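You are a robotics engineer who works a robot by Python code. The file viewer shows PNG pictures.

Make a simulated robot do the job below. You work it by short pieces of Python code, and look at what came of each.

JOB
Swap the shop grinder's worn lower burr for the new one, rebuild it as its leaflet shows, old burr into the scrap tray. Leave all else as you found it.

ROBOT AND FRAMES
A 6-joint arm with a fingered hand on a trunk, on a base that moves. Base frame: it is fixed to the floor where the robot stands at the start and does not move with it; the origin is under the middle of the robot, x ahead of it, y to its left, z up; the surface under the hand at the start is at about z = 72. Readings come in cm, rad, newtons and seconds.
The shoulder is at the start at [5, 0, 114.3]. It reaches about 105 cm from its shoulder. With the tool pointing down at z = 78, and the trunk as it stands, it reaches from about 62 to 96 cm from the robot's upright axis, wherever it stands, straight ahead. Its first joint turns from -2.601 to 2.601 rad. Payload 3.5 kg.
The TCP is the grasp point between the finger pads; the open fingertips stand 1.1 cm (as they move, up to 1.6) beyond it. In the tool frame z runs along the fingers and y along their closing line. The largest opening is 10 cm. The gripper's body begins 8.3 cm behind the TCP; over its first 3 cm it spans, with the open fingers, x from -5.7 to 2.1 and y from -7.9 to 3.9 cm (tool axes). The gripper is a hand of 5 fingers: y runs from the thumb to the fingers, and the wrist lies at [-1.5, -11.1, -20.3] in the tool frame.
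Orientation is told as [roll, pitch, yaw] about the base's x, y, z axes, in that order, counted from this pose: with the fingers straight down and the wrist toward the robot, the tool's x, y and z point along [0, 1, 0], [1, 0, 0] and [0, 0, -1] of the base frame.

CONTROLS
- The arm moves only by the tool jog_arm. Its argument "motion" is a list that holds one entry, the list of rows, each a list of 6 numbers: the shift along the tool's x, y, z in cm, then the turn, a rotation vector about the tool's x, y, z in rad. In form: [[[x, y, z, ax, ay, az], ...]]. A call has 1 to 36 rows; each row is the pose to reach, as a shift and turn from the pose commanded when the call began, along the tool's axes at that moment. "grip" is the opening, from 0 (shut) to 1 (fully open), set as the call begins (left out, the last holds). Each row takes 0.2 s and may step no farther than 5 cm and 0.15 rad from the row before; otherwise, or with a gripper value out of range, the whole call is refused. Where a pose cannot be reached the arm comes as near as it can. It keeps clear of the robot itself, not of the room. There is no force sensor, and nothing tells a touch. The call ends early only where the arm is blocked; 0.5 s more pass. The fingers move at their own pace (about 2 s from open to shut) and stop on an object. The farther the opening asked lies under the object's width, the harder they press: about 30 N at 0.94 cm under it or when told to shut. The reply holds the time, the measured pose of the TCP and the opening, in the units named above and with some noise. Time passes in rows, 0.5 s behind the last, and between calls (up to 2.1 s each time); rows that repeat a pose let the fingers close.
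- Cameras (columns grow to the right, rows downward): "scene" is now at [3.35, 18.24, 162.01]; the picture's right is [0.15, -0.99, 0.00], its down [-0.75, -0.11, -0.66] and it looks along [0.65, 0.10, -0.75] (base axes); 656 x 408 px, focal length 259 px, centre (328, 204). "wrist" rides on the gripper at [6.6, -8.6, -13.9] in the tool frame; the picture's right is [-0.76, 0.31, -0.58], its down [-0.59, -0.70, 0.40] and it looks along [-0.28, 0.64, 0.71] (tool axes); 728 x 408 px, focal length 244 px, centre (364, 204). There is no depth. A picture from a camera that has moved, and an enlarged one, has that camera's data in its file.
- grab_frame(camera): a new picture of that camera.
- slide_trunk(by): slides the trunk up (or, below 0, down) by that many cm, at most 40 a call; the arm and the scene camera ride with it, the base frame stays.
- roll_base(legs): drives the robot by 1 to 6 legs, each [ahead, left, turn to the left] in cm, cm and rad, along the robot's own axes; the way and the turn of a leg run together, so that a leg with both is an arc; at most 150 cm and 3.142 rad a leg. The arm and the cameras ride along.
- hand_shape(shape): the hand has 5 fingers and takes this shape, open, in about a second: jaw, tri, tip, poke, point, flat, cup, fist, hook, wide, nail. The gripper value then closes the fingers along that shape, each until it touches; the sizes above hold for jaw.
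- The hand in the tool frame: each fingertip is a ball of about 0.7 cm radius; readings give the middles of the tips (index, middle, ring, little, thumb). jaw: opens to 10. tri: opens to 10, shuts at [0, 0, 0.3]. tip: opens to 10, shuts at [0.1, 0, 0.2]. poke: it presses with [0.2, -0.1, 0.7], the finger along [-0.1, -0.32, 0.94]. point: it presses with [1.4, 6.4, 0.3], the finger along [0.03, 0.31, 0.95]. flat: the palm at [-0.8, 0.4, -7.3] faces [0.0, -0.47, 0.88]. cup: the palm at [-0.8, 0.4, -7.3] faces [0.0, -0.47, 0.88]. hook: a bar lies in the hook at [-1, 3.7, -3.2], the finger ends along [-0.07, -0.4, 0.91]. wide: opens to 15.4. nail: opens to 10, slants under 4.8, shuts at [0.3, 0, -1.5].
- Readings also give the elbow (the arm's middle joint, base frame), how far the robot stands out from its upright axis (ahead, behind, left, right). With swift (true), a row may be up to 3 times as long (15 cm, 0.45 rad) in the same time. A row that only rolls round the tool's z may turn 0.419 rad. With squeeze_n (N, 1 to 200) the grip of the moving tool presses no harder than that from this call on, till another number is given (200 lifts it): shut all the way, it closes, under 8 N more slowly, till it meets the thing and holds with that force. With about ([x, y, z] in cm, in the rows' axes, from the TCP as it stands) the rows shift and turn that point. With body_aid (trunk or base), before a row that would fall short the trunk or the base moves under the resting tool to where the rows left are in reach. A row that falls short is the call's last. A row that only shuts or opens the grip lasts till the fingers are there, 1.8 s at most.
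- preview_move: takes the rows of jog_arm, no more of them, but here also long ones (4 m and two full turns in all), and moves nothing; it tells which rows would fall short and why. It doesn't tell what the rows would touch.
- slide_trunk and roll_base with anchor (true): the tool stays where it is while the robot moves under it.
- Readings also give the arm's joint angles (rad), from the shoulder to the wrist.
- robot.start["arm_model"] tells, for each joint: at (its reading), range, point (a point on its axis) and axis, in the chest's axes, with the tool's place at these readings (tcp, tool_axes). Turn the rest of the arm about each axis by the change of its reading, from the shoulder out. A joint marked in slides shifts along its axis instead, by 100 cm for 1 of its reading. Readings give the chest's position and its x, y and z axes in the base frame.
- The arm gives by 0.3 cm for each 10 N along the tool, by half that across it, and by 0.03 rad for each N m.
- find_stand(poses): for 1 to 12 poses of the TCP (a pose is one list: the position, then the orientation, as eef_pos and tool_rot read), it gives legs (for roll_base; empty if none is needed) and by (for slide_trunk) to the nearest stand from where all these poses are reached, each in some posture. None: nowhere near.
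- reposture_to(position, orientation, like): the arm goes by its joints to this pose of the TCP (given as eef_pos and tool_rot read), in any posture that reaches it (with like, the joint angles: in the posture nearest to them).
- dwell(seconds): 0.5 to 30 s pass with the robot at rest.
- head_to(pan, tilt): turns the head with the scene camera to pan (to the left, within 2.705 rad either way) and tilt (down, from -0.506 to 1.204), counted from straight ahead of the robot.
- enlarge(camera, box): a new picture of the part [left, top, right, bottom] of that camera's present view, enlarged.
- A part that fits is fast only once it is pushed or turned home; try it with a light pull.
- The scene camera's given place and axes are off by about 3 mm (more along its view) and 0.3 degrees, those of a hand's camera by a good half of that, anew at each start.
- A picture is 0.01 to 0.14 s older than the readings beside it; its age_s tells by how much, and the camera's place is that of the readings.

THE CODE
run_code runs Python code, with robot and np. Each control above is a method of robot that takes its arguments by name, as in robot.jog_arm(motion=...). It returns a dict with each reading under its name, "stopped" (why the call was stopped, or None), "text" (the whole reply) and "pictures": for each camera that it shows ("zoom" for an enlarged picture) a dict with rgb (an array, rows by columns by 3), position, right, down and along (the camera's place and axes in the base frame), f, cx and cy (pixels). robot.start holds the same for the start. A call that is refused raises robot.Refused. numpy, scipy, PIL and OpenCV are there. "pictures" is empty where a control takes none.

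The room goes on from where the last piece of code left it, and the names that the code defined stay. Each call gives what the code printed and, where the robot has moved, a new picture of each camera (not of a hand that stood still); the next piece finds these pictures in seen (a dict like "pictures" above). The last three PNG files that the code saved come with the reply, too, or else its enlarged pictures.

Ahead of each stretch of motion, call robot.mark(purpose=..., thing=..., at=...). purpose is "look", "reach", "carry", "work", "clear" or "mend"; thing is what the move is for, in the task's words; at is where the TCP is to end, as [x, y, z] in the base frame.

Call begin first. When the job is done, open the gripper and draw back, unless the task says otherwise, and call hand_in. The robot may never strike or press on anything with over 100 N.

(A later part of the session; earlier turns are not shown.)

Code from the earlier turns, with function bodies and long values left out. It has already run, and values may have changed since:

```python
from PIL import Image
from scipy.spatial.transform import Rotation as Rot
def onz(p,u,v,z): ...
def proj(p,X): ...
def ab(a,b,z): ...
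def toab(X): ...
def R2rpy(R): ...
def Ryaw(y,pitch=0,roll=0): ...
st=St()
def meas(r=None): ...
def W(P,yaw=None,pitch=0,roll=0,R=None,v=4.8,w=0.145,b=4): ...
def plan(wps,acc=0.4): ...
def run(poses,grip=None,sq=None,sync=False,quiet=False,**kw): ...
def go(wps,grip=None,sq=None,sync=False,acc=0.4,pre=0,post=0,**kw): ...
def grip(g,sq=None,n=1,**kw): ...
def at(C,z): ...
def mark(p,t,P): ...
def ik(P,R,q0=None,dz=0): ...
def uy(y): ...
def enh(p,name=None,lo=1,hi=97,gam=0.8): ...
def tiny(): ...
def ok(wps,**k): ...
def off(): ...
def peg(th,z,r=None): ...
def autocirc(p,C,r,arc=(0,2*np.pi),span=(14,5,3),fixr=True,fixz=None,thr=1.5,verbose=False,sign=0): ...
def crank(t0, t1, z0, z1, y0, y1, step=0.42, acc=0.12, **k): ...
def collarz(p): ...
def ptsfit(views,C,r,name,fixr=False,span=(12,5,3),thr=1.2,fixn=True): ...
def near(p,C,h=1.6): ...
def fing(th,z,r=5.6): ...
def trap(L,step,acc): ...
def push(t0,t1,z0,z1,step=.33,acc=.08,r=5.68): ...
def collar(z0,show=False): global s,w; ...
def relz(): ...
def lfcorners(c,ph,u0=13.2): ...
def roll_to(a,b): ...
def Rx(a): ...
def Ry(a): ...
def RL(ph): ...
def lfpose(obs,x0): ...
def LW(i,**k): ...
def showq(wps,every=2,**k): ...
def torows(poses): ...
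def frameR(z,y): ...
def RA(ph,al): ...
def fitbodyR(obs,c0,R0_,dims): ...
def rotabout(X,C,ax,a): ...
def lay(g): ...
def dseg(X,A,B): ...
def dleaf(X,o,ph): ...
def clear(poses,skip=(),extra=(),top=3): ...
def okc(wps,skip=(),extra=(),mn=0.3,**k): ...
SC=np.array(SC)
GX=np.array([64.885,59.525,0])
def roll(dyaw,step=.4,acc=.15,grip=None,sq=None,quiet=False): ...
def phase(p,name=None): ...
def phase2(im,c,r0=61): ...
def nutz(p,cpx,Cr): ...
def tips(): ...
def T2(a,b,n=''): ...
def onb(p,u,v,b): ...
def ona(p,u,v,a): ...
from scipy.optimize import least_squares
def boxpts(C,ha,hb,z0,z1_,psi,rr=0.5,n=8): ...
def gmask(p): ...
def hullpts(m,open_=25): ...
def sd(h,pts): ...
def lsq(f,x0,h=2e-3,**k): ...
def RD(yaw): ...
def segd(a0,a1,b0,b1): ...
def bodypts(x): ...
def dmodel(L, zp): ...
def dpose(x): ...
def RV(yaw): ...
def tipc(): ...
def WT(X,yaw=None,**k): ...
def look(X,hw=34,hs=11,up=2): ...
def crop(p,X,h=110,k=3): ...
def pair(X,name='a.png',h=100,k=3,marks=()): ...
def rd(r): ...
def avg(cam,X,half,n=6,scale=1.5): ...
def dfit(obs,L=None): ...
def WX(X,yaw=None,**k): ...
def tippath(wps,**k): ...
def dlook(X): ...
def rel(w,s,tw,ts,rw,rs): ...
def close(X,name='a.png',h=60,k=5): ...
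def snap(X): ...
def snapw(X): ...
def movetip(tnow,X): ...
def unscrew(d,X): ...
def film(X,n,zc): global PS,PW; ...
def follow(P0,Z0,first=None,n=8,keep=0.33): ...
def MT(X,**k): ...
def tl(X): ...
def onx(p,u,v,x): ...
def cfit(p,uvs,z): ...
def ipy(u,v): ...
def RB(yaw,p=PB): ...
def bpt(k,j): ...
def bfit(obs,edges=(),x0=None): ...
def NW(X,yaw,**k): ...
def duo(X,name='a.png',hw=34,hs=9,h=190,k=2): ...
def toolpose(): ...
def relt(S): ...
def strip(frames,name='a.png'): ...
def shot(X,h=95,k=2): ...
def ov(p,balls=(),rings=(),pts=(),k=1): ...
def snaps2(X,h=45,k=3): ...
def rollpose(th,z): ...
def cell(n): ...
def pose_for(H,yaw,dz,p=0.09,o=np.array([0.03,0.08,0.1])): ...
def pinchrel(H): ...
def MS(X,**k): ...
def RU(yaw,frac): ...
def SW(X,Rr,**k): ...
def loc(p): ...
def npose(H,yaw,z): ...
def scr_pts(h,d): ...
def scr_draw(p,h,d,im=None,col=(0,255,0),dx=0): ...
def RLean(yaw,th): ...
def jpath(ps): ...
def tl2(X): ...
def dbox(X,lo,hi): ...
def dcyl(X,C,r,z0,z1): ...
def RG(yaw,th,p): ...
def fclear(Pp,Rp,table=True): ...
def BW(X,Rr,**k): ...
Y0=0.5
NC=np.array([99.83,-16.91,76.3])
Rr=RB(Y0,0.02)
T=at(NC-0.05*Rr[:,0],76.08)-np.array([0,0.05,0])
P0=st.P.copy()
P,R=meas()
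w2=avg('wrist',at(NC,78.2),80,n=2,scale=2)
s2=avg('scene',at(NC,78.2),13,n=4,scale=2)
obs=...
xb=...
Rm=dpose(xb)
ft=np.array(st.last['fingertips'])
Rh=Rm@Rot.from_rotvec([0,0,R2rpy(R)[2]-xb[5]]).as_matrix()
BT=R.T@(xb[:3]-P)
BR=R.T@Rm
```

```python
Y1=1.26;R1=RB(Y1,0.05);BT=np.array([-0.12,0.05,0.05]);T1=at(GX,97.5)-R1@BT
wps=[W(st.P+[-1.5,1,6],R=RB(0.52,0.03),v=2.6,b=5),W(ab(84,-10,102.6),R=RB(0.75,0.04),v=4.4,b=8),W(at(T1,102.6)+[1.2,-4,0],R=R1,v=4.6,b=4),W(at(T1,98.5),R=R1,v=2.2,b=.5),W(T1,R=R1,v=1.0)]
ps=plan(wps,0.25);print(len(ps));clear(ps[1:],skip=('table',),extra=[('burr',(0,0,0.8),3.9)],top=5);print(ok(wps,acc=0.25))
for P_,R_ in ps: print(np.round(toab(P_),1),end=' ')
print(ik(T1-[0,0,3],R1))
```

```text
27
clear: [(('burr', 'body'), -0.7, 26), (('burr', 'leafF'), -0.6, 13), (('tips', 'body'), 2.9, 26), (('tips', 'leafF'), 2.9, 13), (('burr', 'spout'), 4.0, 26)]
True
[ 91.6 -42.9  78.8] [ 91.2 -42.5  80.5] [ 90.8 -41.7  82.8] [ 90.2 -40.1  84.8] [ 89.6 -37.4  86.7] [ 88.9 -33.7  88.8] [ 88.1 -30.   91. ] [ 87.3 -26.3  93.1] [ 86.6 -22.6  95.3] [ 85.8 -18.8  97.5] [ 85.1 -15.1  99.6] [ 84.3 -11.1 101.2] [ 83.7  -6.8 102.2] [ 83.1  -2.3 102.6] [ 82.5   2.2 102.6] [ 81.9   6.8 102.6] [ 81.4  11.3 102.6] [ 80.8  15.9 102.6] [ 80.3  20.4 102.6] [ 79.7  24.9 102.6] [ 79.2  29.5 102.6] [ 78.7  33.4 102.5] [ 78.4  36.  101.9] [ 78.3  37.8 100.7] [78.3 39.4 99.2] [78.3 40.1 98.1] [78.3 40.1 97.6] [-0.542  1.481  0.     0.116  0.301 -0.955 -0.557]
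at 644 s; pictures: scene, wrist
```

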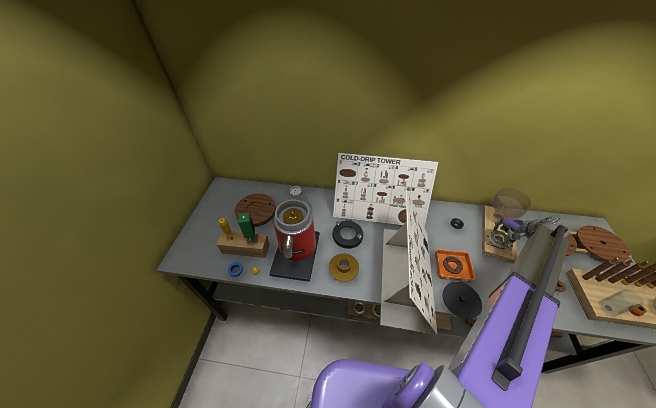

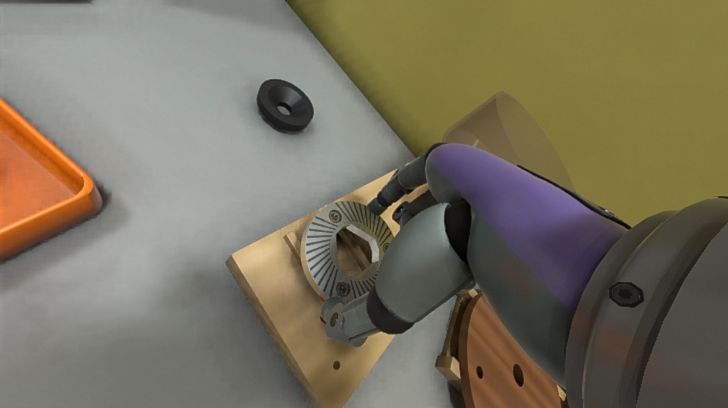

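```python
mark('carry','new lower burr',at(GX,94.7));go(wps,acc=0.25);tips();P,R=meas()
w2=avg('wrist',at(GX,96.6),85,n=2,scale=2);s2=avg('scene',at(GX,96.2),15,n=4,scale=2);enh(w2,'a.png',hi=99.5);enh(s2,'s.png',hi=99.5)
```

```text
t 650.2 n 27 stop None pos [64.71 59.73 97.31] rpy [0.002, 0.058, 1.252] gap 6.94 err [-0.046  0.213 -0.242] [-0.007  0.004 -0.008]
   tips [0.08, 3.99, 0.08] [-0.77, -1.46, -4.89] [-0.06, -4.34, 0.26] gap 6.94
at 650 s; pictures: scene, wrist, a.png, s.png
```

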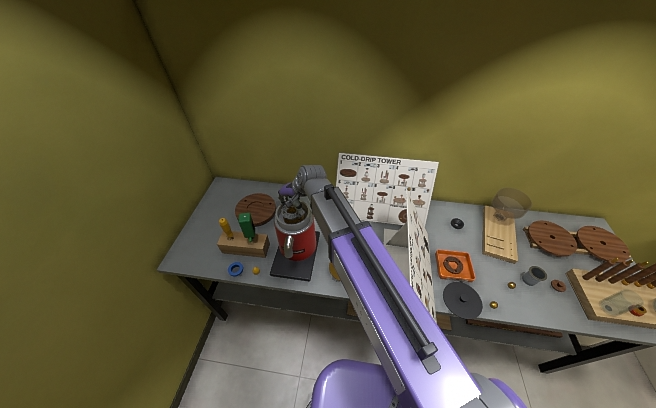

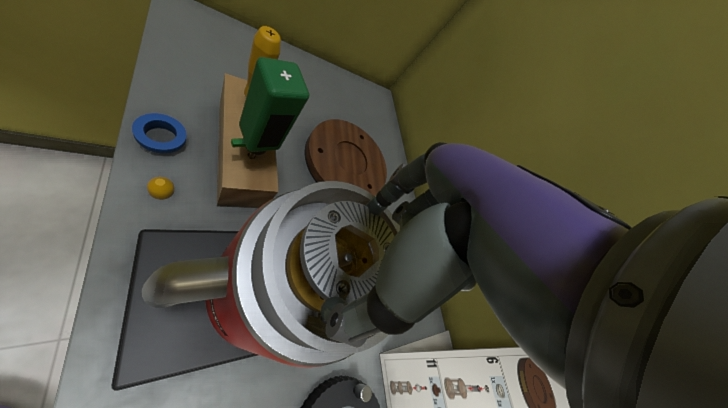

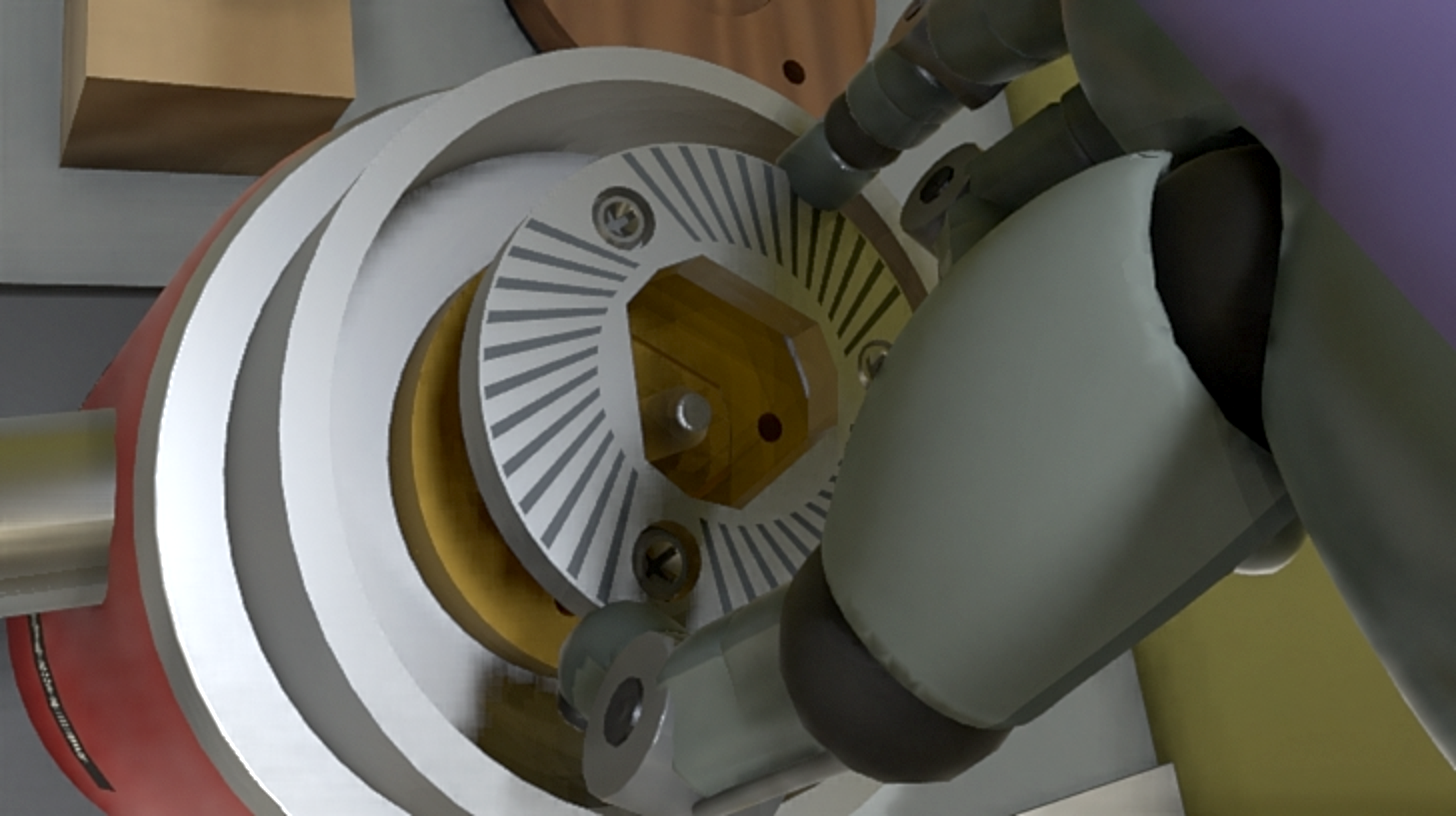

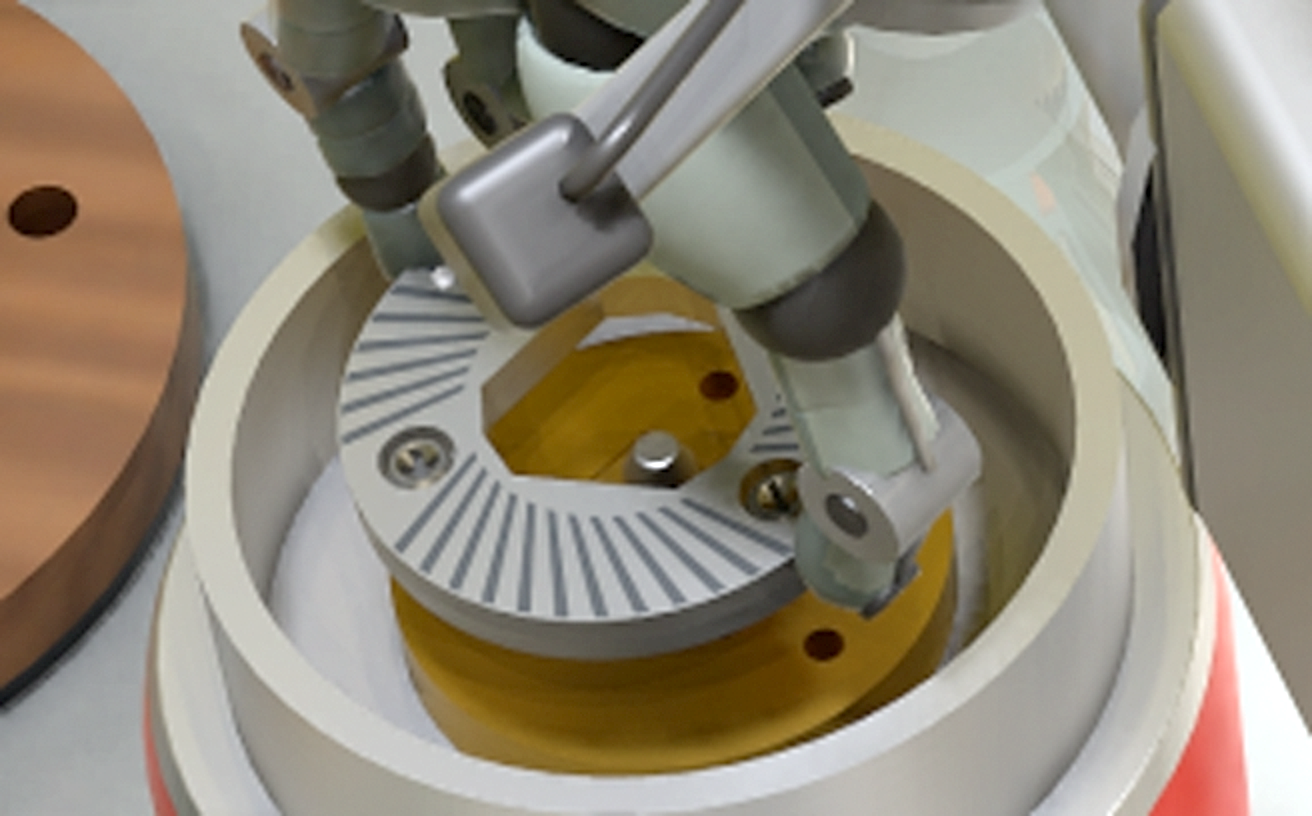

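```python
ow=[(w2,2,'h',(624,217)),(w2,1,'h',(667,561)),(w2,2,1,(627,305)),(w2,2,0,(660,271)),(w2,2,-1,(703,256)),(w2,0,1,(817,322)),(w2,0,-1,(838,420)),(w2,1,1,(738,508)),(w2,1,-1,(644,460))]
ew=[(w2,(479,380)),(w2,(670,142)),(w2,(535,535)),(w2,(880,258)),(w2,(523,222))]
os_=[(s2,2,'h',(417,457)),(s2,1,'h',(778,490)),(s2,2,-1,(480,390)),(s2,2,0,(487,432)),(s2,2,1,(513,474)),(s2,1,-1,(677,489)),(s2,1,0,(725,463)),(s2,1,1,(758,418))]
es=[(s2,(338,420)),(s2,(580,617)),(s2,(385,292)),(s2,(420,570))]
x0=np.array([64.8,59.7,97.3,0,0,.27]);xw=bfit(ow,ew,x0);xb=bfit(ow+os_,ew+es,x0)
def rfit(obs,edges):
    def res(x):
        o=[]
        for p,k,uv in obs:
            X=x[:3]+([0,0,2.02] if k=='s' else 2.8*uy(x[3]+[0,-2.094,2.094][k]));o+=list((proj(p,X)-uv)*np.linalg.norm(X-p['position'])/p['f'])
        for p,uv,dz,r in edges: o.append(np.linalg.norm((onz(p,*uv,x[2]+dz)-x[:3])[:2])-r)
        return o
    s=least_squares(res,[64.885,59.525,93.76,.27]);print(np.round(s.x,3),np.round(s.fun,2));return s.x
rw=[(w2,'s',(691,411)),(w2,0,(769,427))];re_=[(w2,(411,450),0,3.75),(w2,(330,420),2.14,5.5),(w2,(620,79),2.14,5.5),(w2,(280,420),2.14,6.15),(w2,(620,45),2.14,6.15),(w2,(400,748),2.14,6.15),(w2,(810,118),2.14,6.15)]
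xr=rfit(rw,re_);xr2=rfit(rw+[(s2,'s',(656,450)),(s2,0,(718,385)),(s2,1,(823,645))],re_+[(s2,(185,500),2.14,6.15),(s2,(1120,420),2.14,6.15),(s2,(600,773),2.14,5.5)])
im=ov(w2,rings=[(xr[:3]+[0,0,2.14],6.15),(xr[:3]+[0,0,2.14],5.5),(xr[:3],3.75)],pts=[xw[:3]+dpose(xw)@(3.75*uy(t)) for t in np.linspace(0,6.28,70)]);Image.fromarray(im).save('a.png')
```

```text
[64.65  59.656 97.048 -0.014 -0.058  0.279] res 0.05 0.027 normal [-0.058  0.014  0.998]
[64.549 59.583 97.271 -0.029 -0.029  0.272] res 0.08 0.039 normal [-0.029  0.029  0.999]
[64.794 59.461 93.738  0.256] [ 0.03 -0.04 -0.01  0.    0.    0.    0.04 -0.04  0.02  0.   -0.03]
[64.791 59.399 93.861  0.276] [ 0.08 -0.    0.04 -0.02 -0.01  0.01 -0.01  0.04  0.    0.03  0.02  0.02  0.04 -0.03  0.02 -0.03 -0.07  0.02  0.03 -0.07]
at 650 s; pictures: a.png
```

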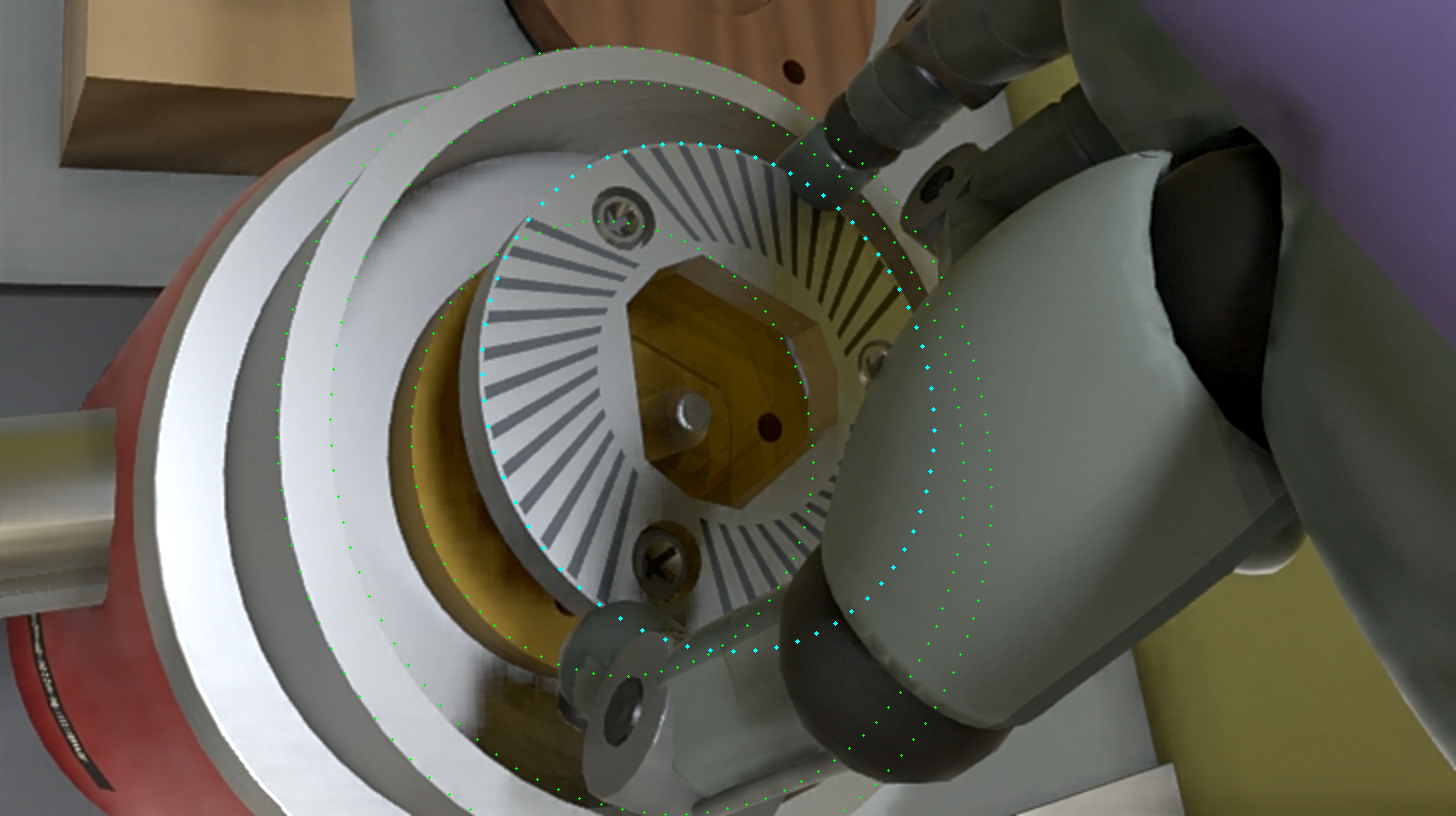

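```python
Cb=P+np.array([-0.11,-0.11,-0.15]);BT=R.T@(Cb-P)
R2=Ryaw(Y1-0.005)@Rot.from_rotvec([0,0.04,0]).as_matrix()@Rot.from_rotvec([0.05,0,0]).as_matrix();print('normal then',R2@st.R.T@np.array([-.045,.02,1]))
Ct=Cb+np.array([0.19,-0.19,0]);o=np.array([-0.06,0.12,-0.15])
T=at(Ct,95.62)-R2@BT-o;print(T-st.P)
mark('carry','new lower burr',T-[0,0,1])
go([W(at(T,96.9),R=R2,v=.6,b=.3),W(T,R=R2,v=.5)],acc=0.3);tips();P,R=meas();print('centre',P+R@BT-Ct)
w2=avg('wrist',at(GX,95.4),85,n=2,scale=2);s2=avg('scene',at(GX,95.2),15,n=4,scale=2);enh(w2,'a.png',hi=99.5,gam=.65);enh(s2,'s.png',hi=99.5)
```

```text
normal then [-0.007  0.008  1.001]
[ 0.208 -0.099 -1.634]
t 651.4 n 4 stop None pos [65.15 59.59 95.76] rpy [0.041, 0.053, 1.254] gap 6.94 err [ 0.185  0.173 -0.158] [-0.003  0.002 -0.003]
   tips [0.08, 3.99, 0.08] [-0.77, -1.46, -4.89] [-0.06, -4.34, 0.26] gap 6.94
centre [ 0.245  0.053 -1.548]
at 651 s; pictures: scene, wrist, a.png, s.png
```

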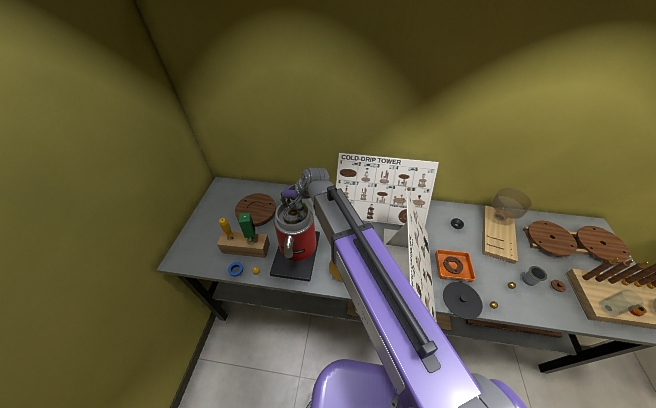

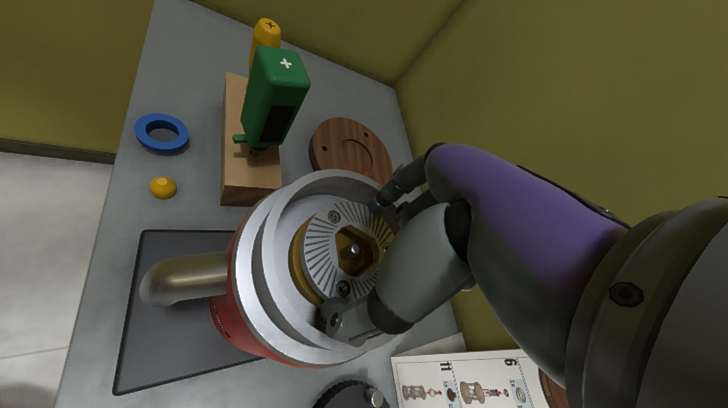

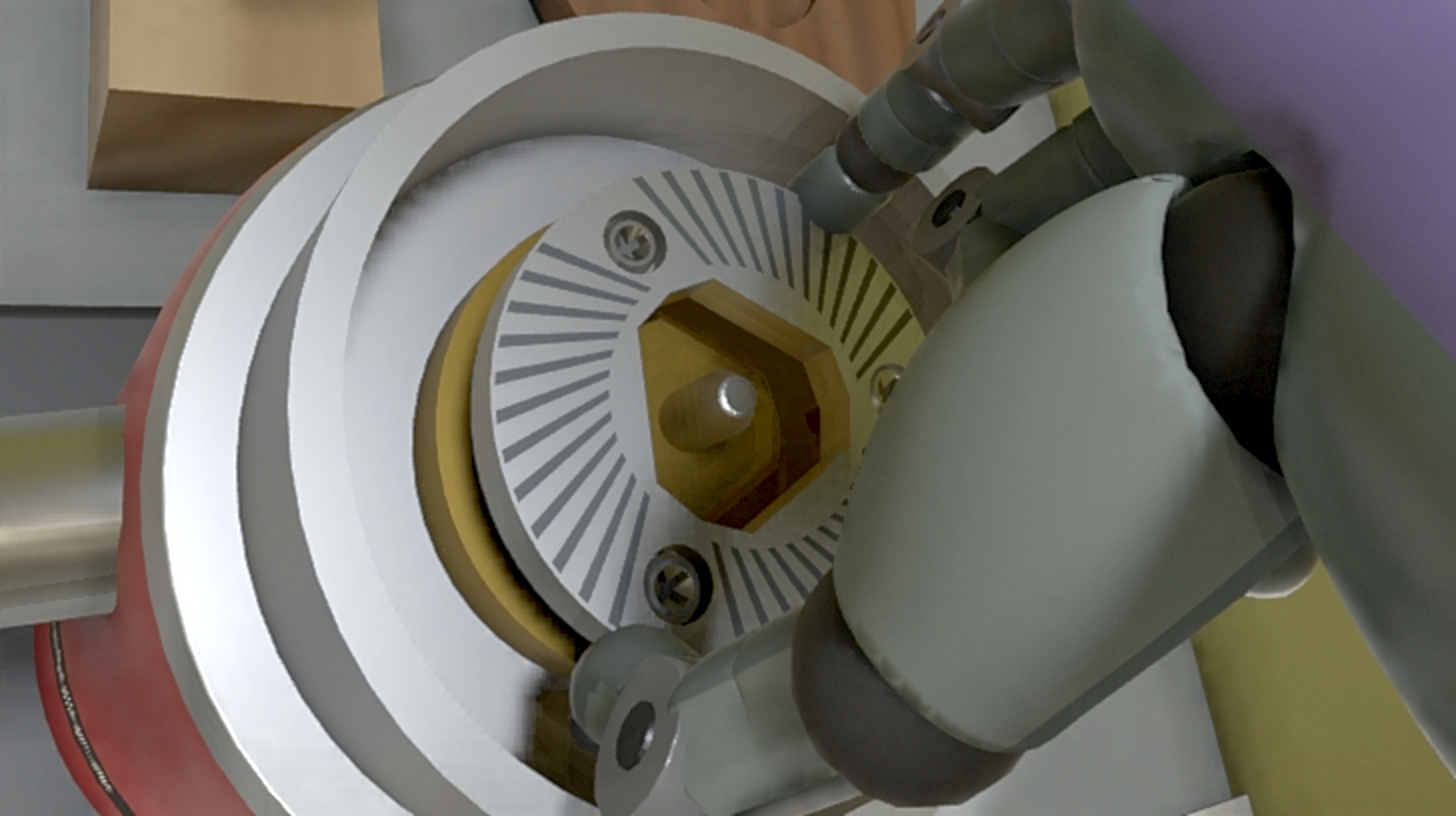

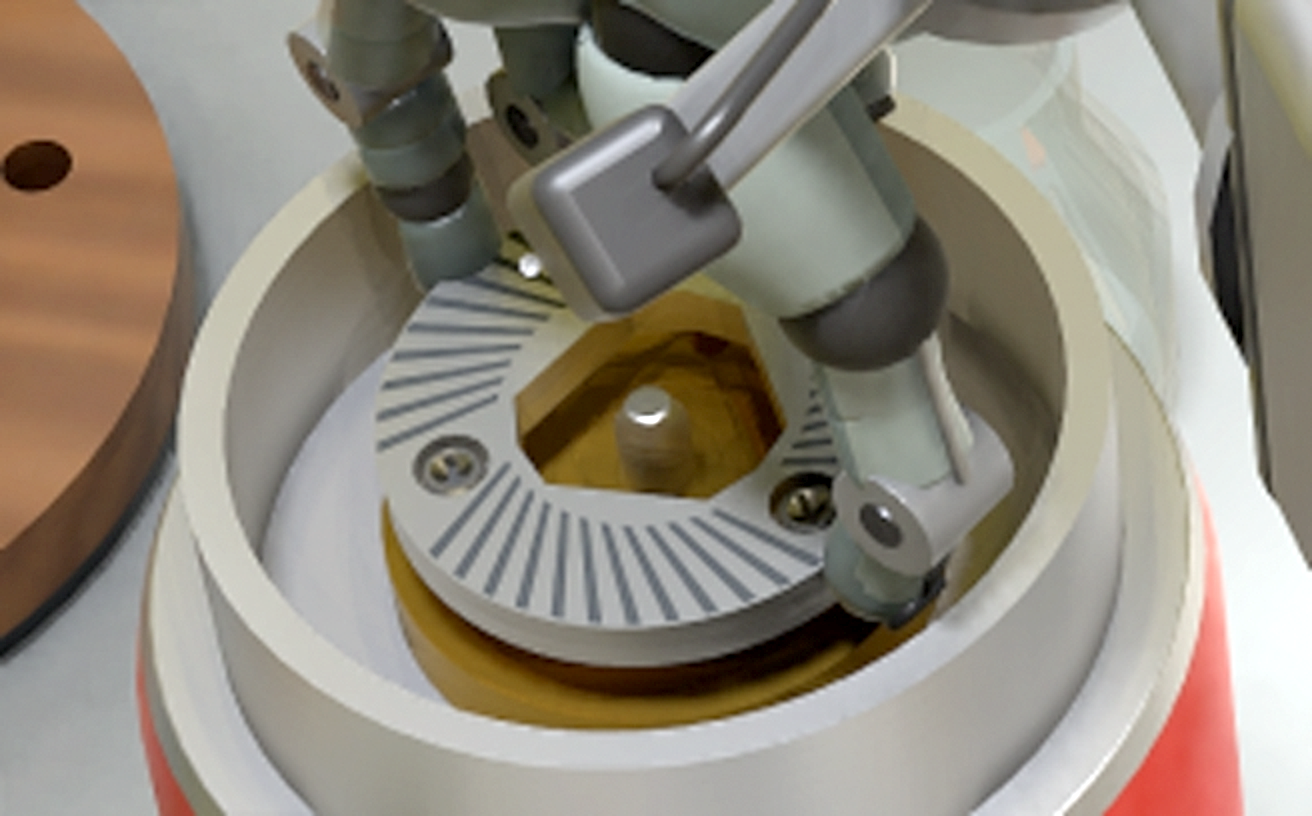

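```python
ow=[(w2,2,'h',(635,241)),(w2,1,'h',(678,585)),(w2,2,1,(638,328)),(w2,2,0,(671,295)),(w2,2,-1,(714,279)),(w2,0,1,(829,346)),(w2,0,-1,(849,444)),(w2,1,1,(749,532)),(w2,1,-1,(656,485))]
ew=[(w2,(490,400)),(w2,(690,167)),(w2,(546,558)),(w2,(890,280)),(w2,(535,245))]
os_=[(s2,2,'h',(450,464)),(s2,1,'h',(806,501)),(s2,2,-1,(514,395)),(s2,2,0,(519,441)),(s2,2,1,(546,484)),(s2,1,-1,(709,499)),(s2,1,0,(757,473)),(s2,1,1,(787,428))]
es=[(s2,(375,425)),(s2,(620,628)),(s2,(420,300)),(s2,(450,577))]
x0=np.array([64.8,59.7,95.6,0,0,.27]);xw=bfit(ow,ew,x0);xb=bfit(ow+os_,ew+es,x0)
rw=[(w2,'s',(736,395))];re_=[(w2,(436,420),0,3.75),(w2,(345,400),2.14,5.5),(w2,(640,47),2.14,5.5),(w2,(288,400),2.14,6.15),(w2,(640,12),2.14,6.15),(w2,(400,720),2.14,6.15),(w2,(850,84),2.14,6.15)]
xr=rfit(rw,re_);xr2=rfit(rw+[(s2,'s',(647,404))],re_+[(s2,(177,455),2.14,6.15),(s2,(1113,375),2.14,6.15),(s2,(600,730),2.14,5.5)])
print(xw[:3]-xr[:3],xb[:3]-xr2[:3])
# shaft top against the burr's middle: nearly the same height, so one view is enough
for p_,uv,x_ in ((w2,(736,395),xw),(s2,(647,404),xb)):
    print([np.round(x_[:3]-onz(p_,*uv,x_[2]+dz),2) for dz in (0.05,.15,.25)])
im=ov(w2,rings=[(xr[:3]+[0,0,2.14],6.15),(xr[:3]+[0,0,2.14],5.5),(xr[:3],3.75)],pts=[xw[:3]+dpose(xw)@(3.75*uy(t)) for t in np.linspace(0,6.28,70)]);Image.fromarray(im).save('a.png')
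```

```text
[65.067 59.448 95.543 -0.001 -0.027  0.279] res 0.05 0.026 normal [-0.027  0.001  1.   ]
[65.003 59.42  95.685 -0.019 -0.024  0.266] res 0.09 0.036 normal [-0.024  0.019  1.   ]
[64.818 59.427 93.855  0.27 ] [ 0.03 -0.05  0.01  0.    0.02 -0.02 -0.   -0.02  0.01]
[64.814 59.424 93.854  0.27 ] [ 0.03 -0.05  0.01 -0.02  0.   -0.    0.03 -0.02 -0.   -0.03  0.02  0.04  0.05  0.01]
[0.249 0.021 1.688] [ 0.188 -0.004  1.831]
[array([ 0.13, -0.03, -0.05]), array([ 0.18,  0.01, -0.15]), array([ 0.24,  0.05, -0.25])]
[array([ 0.11, -0.07, -0.05]), array([ 0.18, -0.02, -0.15]), array([ 0.25,  0.03, -0.25])]
at 651 s; pictures: a.png
```

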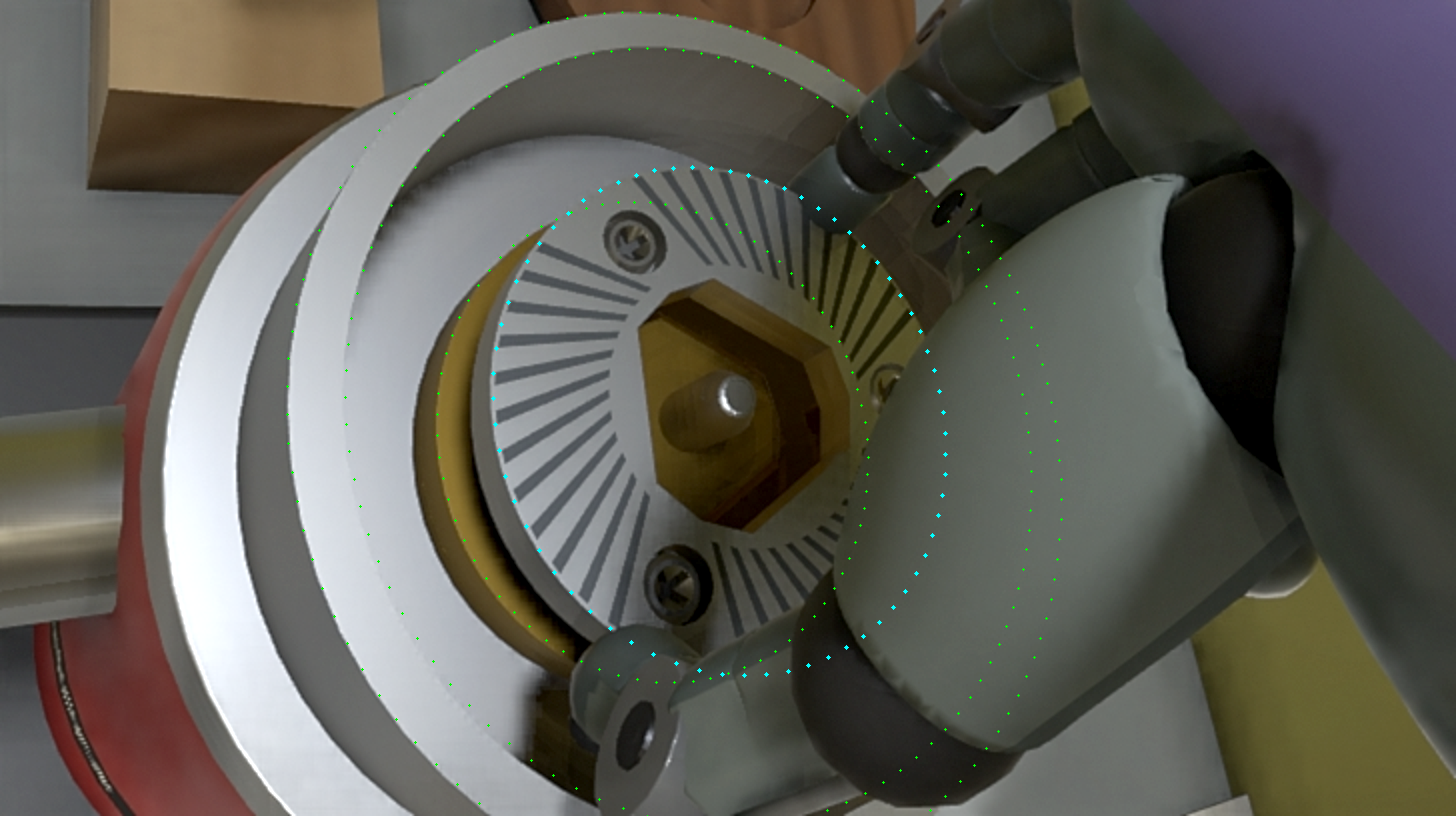

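```python
Pt=P+np.array([-0.21,0,0]);R3=st.R@Rot.from_rotvec([0,0.015,0]).as_matrix()
mark('carry','new lower burr',Pt-[0,0,.95])
run([(st.P+np.array([-.16,0,-.08]),R3),(st.P+np.array([-.16,0,-.22]),R3)]);e=meas()[0]-Pt;print(e)
P1=st.P-np.clip(at(e,0),-.15,.15)*0.6;dz=-0.98-e[2]
run([(P1+[0,0,dz*u],R3) for u in (.3,.6,.85,1)]);print(meas()[0]-Pt);tips()
w2=avg('wrist',at(GX,94.6),85,n=2,scale=2);s2=avg('scene',at(GX,94.8),13,n=4,scale=2);enh(w2,'a.png',hi=99.5,gam=.65);enh(s2,'s.png',hi=99.5)
```

```text
t 652.0 n 2 stop None pos [65.16 59.63 95.42] rpy [0.051, 0.055, 1.256] gap 6.94 err [ 0.355  0.213 -0.278] [-0.006 -0.002 -0.001]
[ 0.22  0.04 -0.34]
t 653.1 n 4 stop None pos [64.91 59.62 95.25] rpy [0.052, 0.059, 1.256] gap 6.9 err [0.195 0.227 0.192] [-0.01  -0.    -0.001]
[-0.03  0.03 -0.51]
   tips [0.12, 3.7, 0.03] [-0.77, -1.46, -4.89] [-0.01, -3.59, 0.32] gap 6.9
at 653 s; pictures: scene, wrist, a.png, s.png
```

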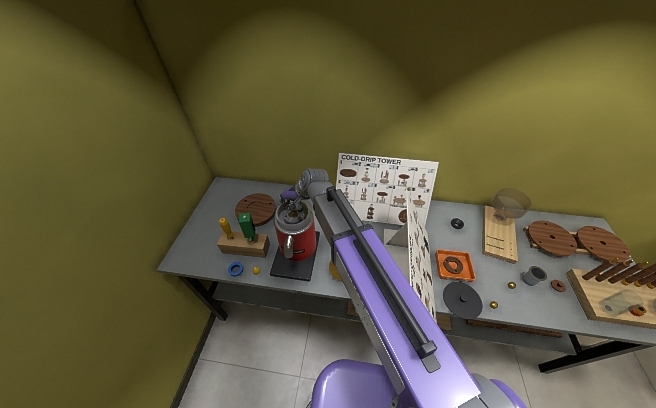

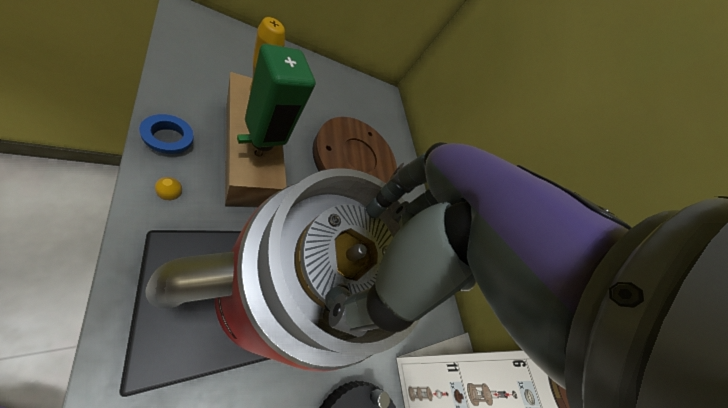

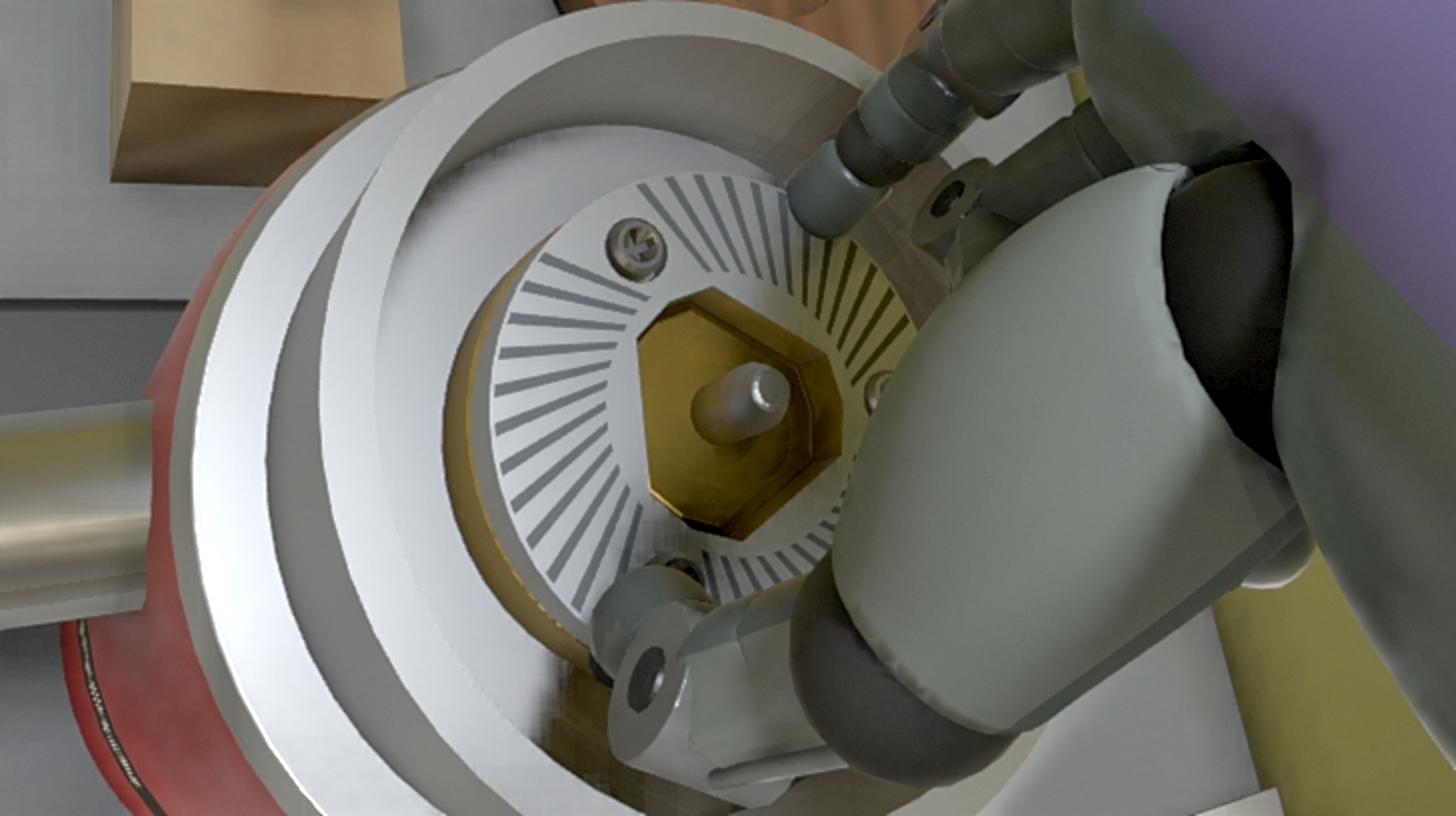

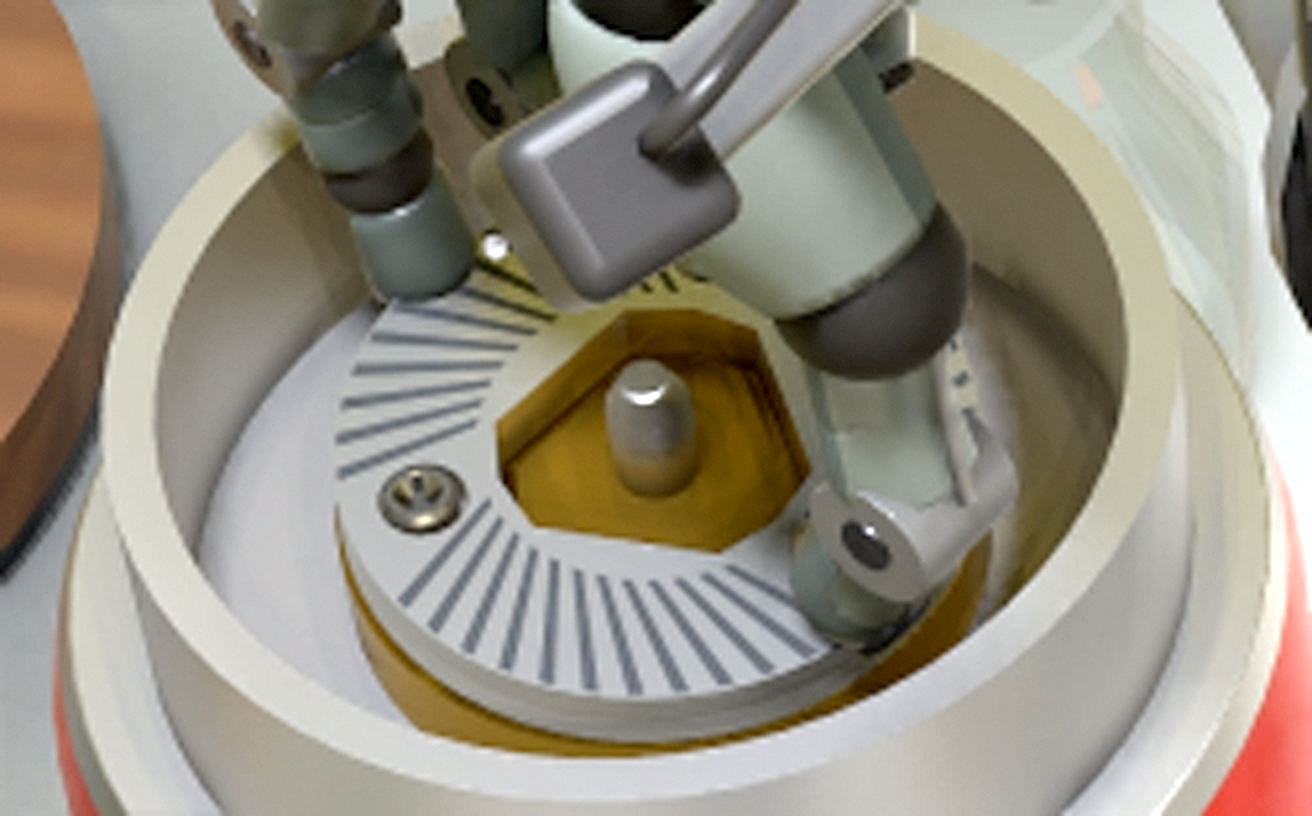

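```python
ow=[(w2,2,1,(637,337)),(w2,2,0,(670,304)),(w2,2,-1,(712,287)),(w2,0,1,(823,354)),(w2,0,-1,(842,452)),(w2,1,1,(743,540)),(w2,1,-1,(650,490))]
ew=[(w2,(491,400)),(w2,(700,173)),(w2,(546,575)),(w2,(885,285)),(w2,(540,250))]
os_=[(s2,2,-1,(495,420)),(s2,2,0,(500,474)),(s2,2,1,(532,526)),(s2,1,-1,(720,552)),(s2,1,0,(780,523)),(s2,1,1,(811,472)),(s2,0,1,(622,312)),(s2,0,0,(692,311)),(s2,0,-1,(757,329))]
es=[(s2,(335,450)),(s2,(620,698)),(s2,(380,315)),(s2,(420,635))]
x0=np.array([64.8,59.5,94.7,0,0,.27]);xw=bfit(ow,ew,x0);xb=bfit(ow+os_,ew+es,x0)
rw=[(w2,'s',(770,388))];re_=[(w2,(467,420),0,3.75),(w2,(376,400),2.14,5.5),(w2,(670,35),2.14,5.5),(w2,(319,400),2.14,6.15),(w2,(670,1),2.14,6.15),(w2,(430,725),2.14,6.15),(w2,(870,66),2.14,6.15)]
xr=rfit(rw,re_);xr2=rfit(rw+[(s2,'s',(643,379))],re_+[(s2,(103,440),2.14,6.15),(s2,(1178,345),2.14,6.15),(s2,(590,756),2.14,5.5)])
print(xw[:3]-xr[:3],xb[:3]-xr2[:3])
Image.fromarray(ov(s2,rings=[(at(GX,94.56),3.75),(at(GX,93.76),3.75)],pts=[at(GX,95.78)])).save('s.png')
```

```text
[65.041 59.341 94.68   0.033 -0.005  0.273] res 0.06 0.027 normal [-0.005 -0.033  0.999]
[65.044 59.449 94.585  0.047 -0.012  0.274] res 0.13 0.063 normal [-0.012 -0.047  0.999]
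[64.909 59.326 93.9    0.27 ] [ 0.02 -0.02 -0.01 -0.    0.04 -0.02 -0.01  0.01 -0.  ]
[64.903 59.425 93.781  0.27 ] [-0.03 -0.09  0.06 -0.01 -0.03 -0.01  0.01 -0.03 -0.04  0.06  0.02  0.07 -0.03  0.02]
[0.131 0.014 0.779] [0.141 0.024 0.804]
at 653 s; pictures: s.png
```

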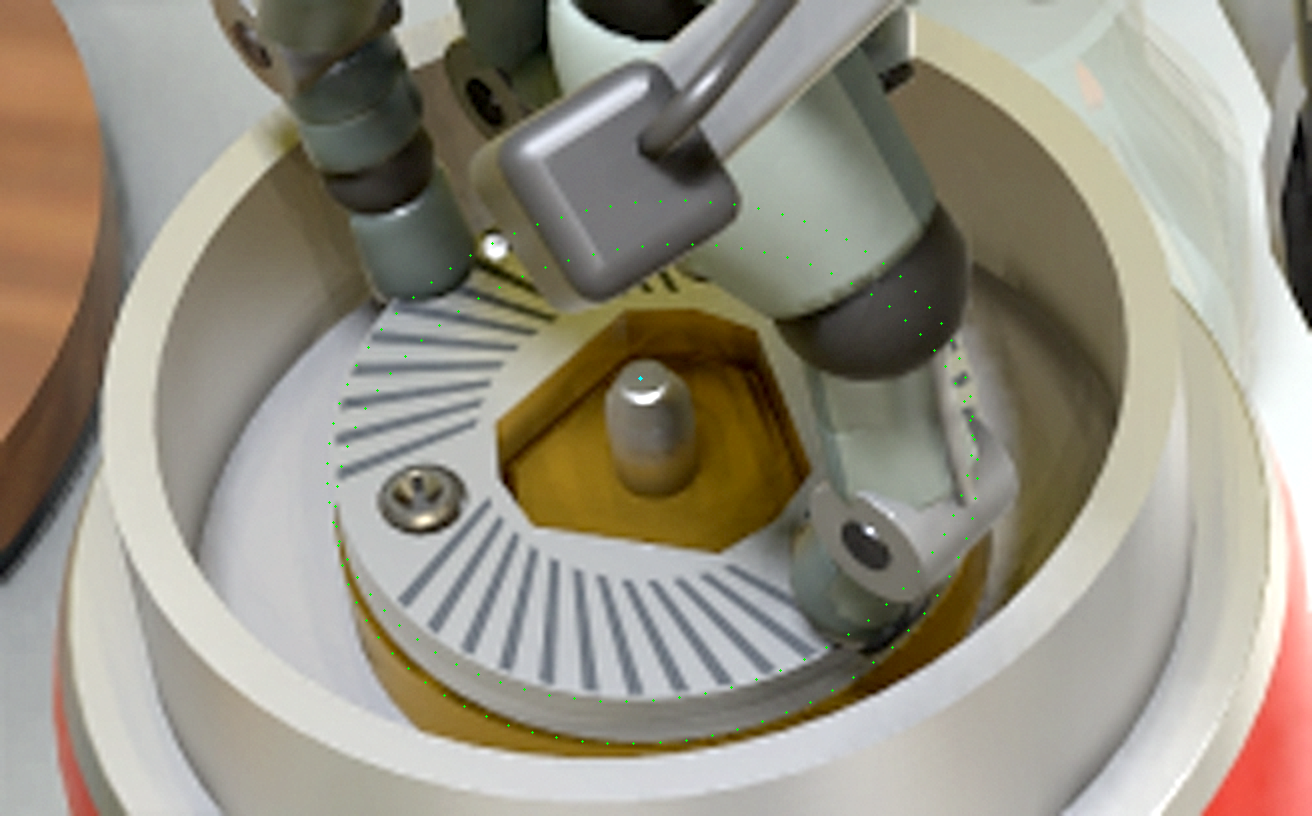

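```python
mark('clear','new lower burr',st.P+[0,0,2.3])
run([(st.P+[0,0,z],st.R) for z in (0.15,.5,1.1,1.8,2.3)],grip=0.74);tips()
w2=avg('wrist',at(GX,94.6),60,n=3,scale=2);s2=avg('scene',at(GX,94.6),11,n=8,scale=2);enh(w2,'a.png',hi=99.5,gam=.65)
Image.fromarray(ov(s2,rings=[(at(GX,94.56),3.75),(at(GX,93.76),3.75)]+[(X,.55) for X in SC],pts=[at(GX,95.78)])).save('s.png')
```

```text
t 654.6 n 5 stop None pos [64.97 59.53 97.12] rpy [0.053, 0.055, 1.258] gap 7.14 err [ 0.255  0.137 -0.238] [-0.005 -0.     0.001]
   tips [0.04, 4.26, 0.31] [-0.93, -1.2, -3.43] [0.02, -4.47, 0.31] gap 7.14
at 655 s; pictures: scene, wrist, a.png, s.png
```

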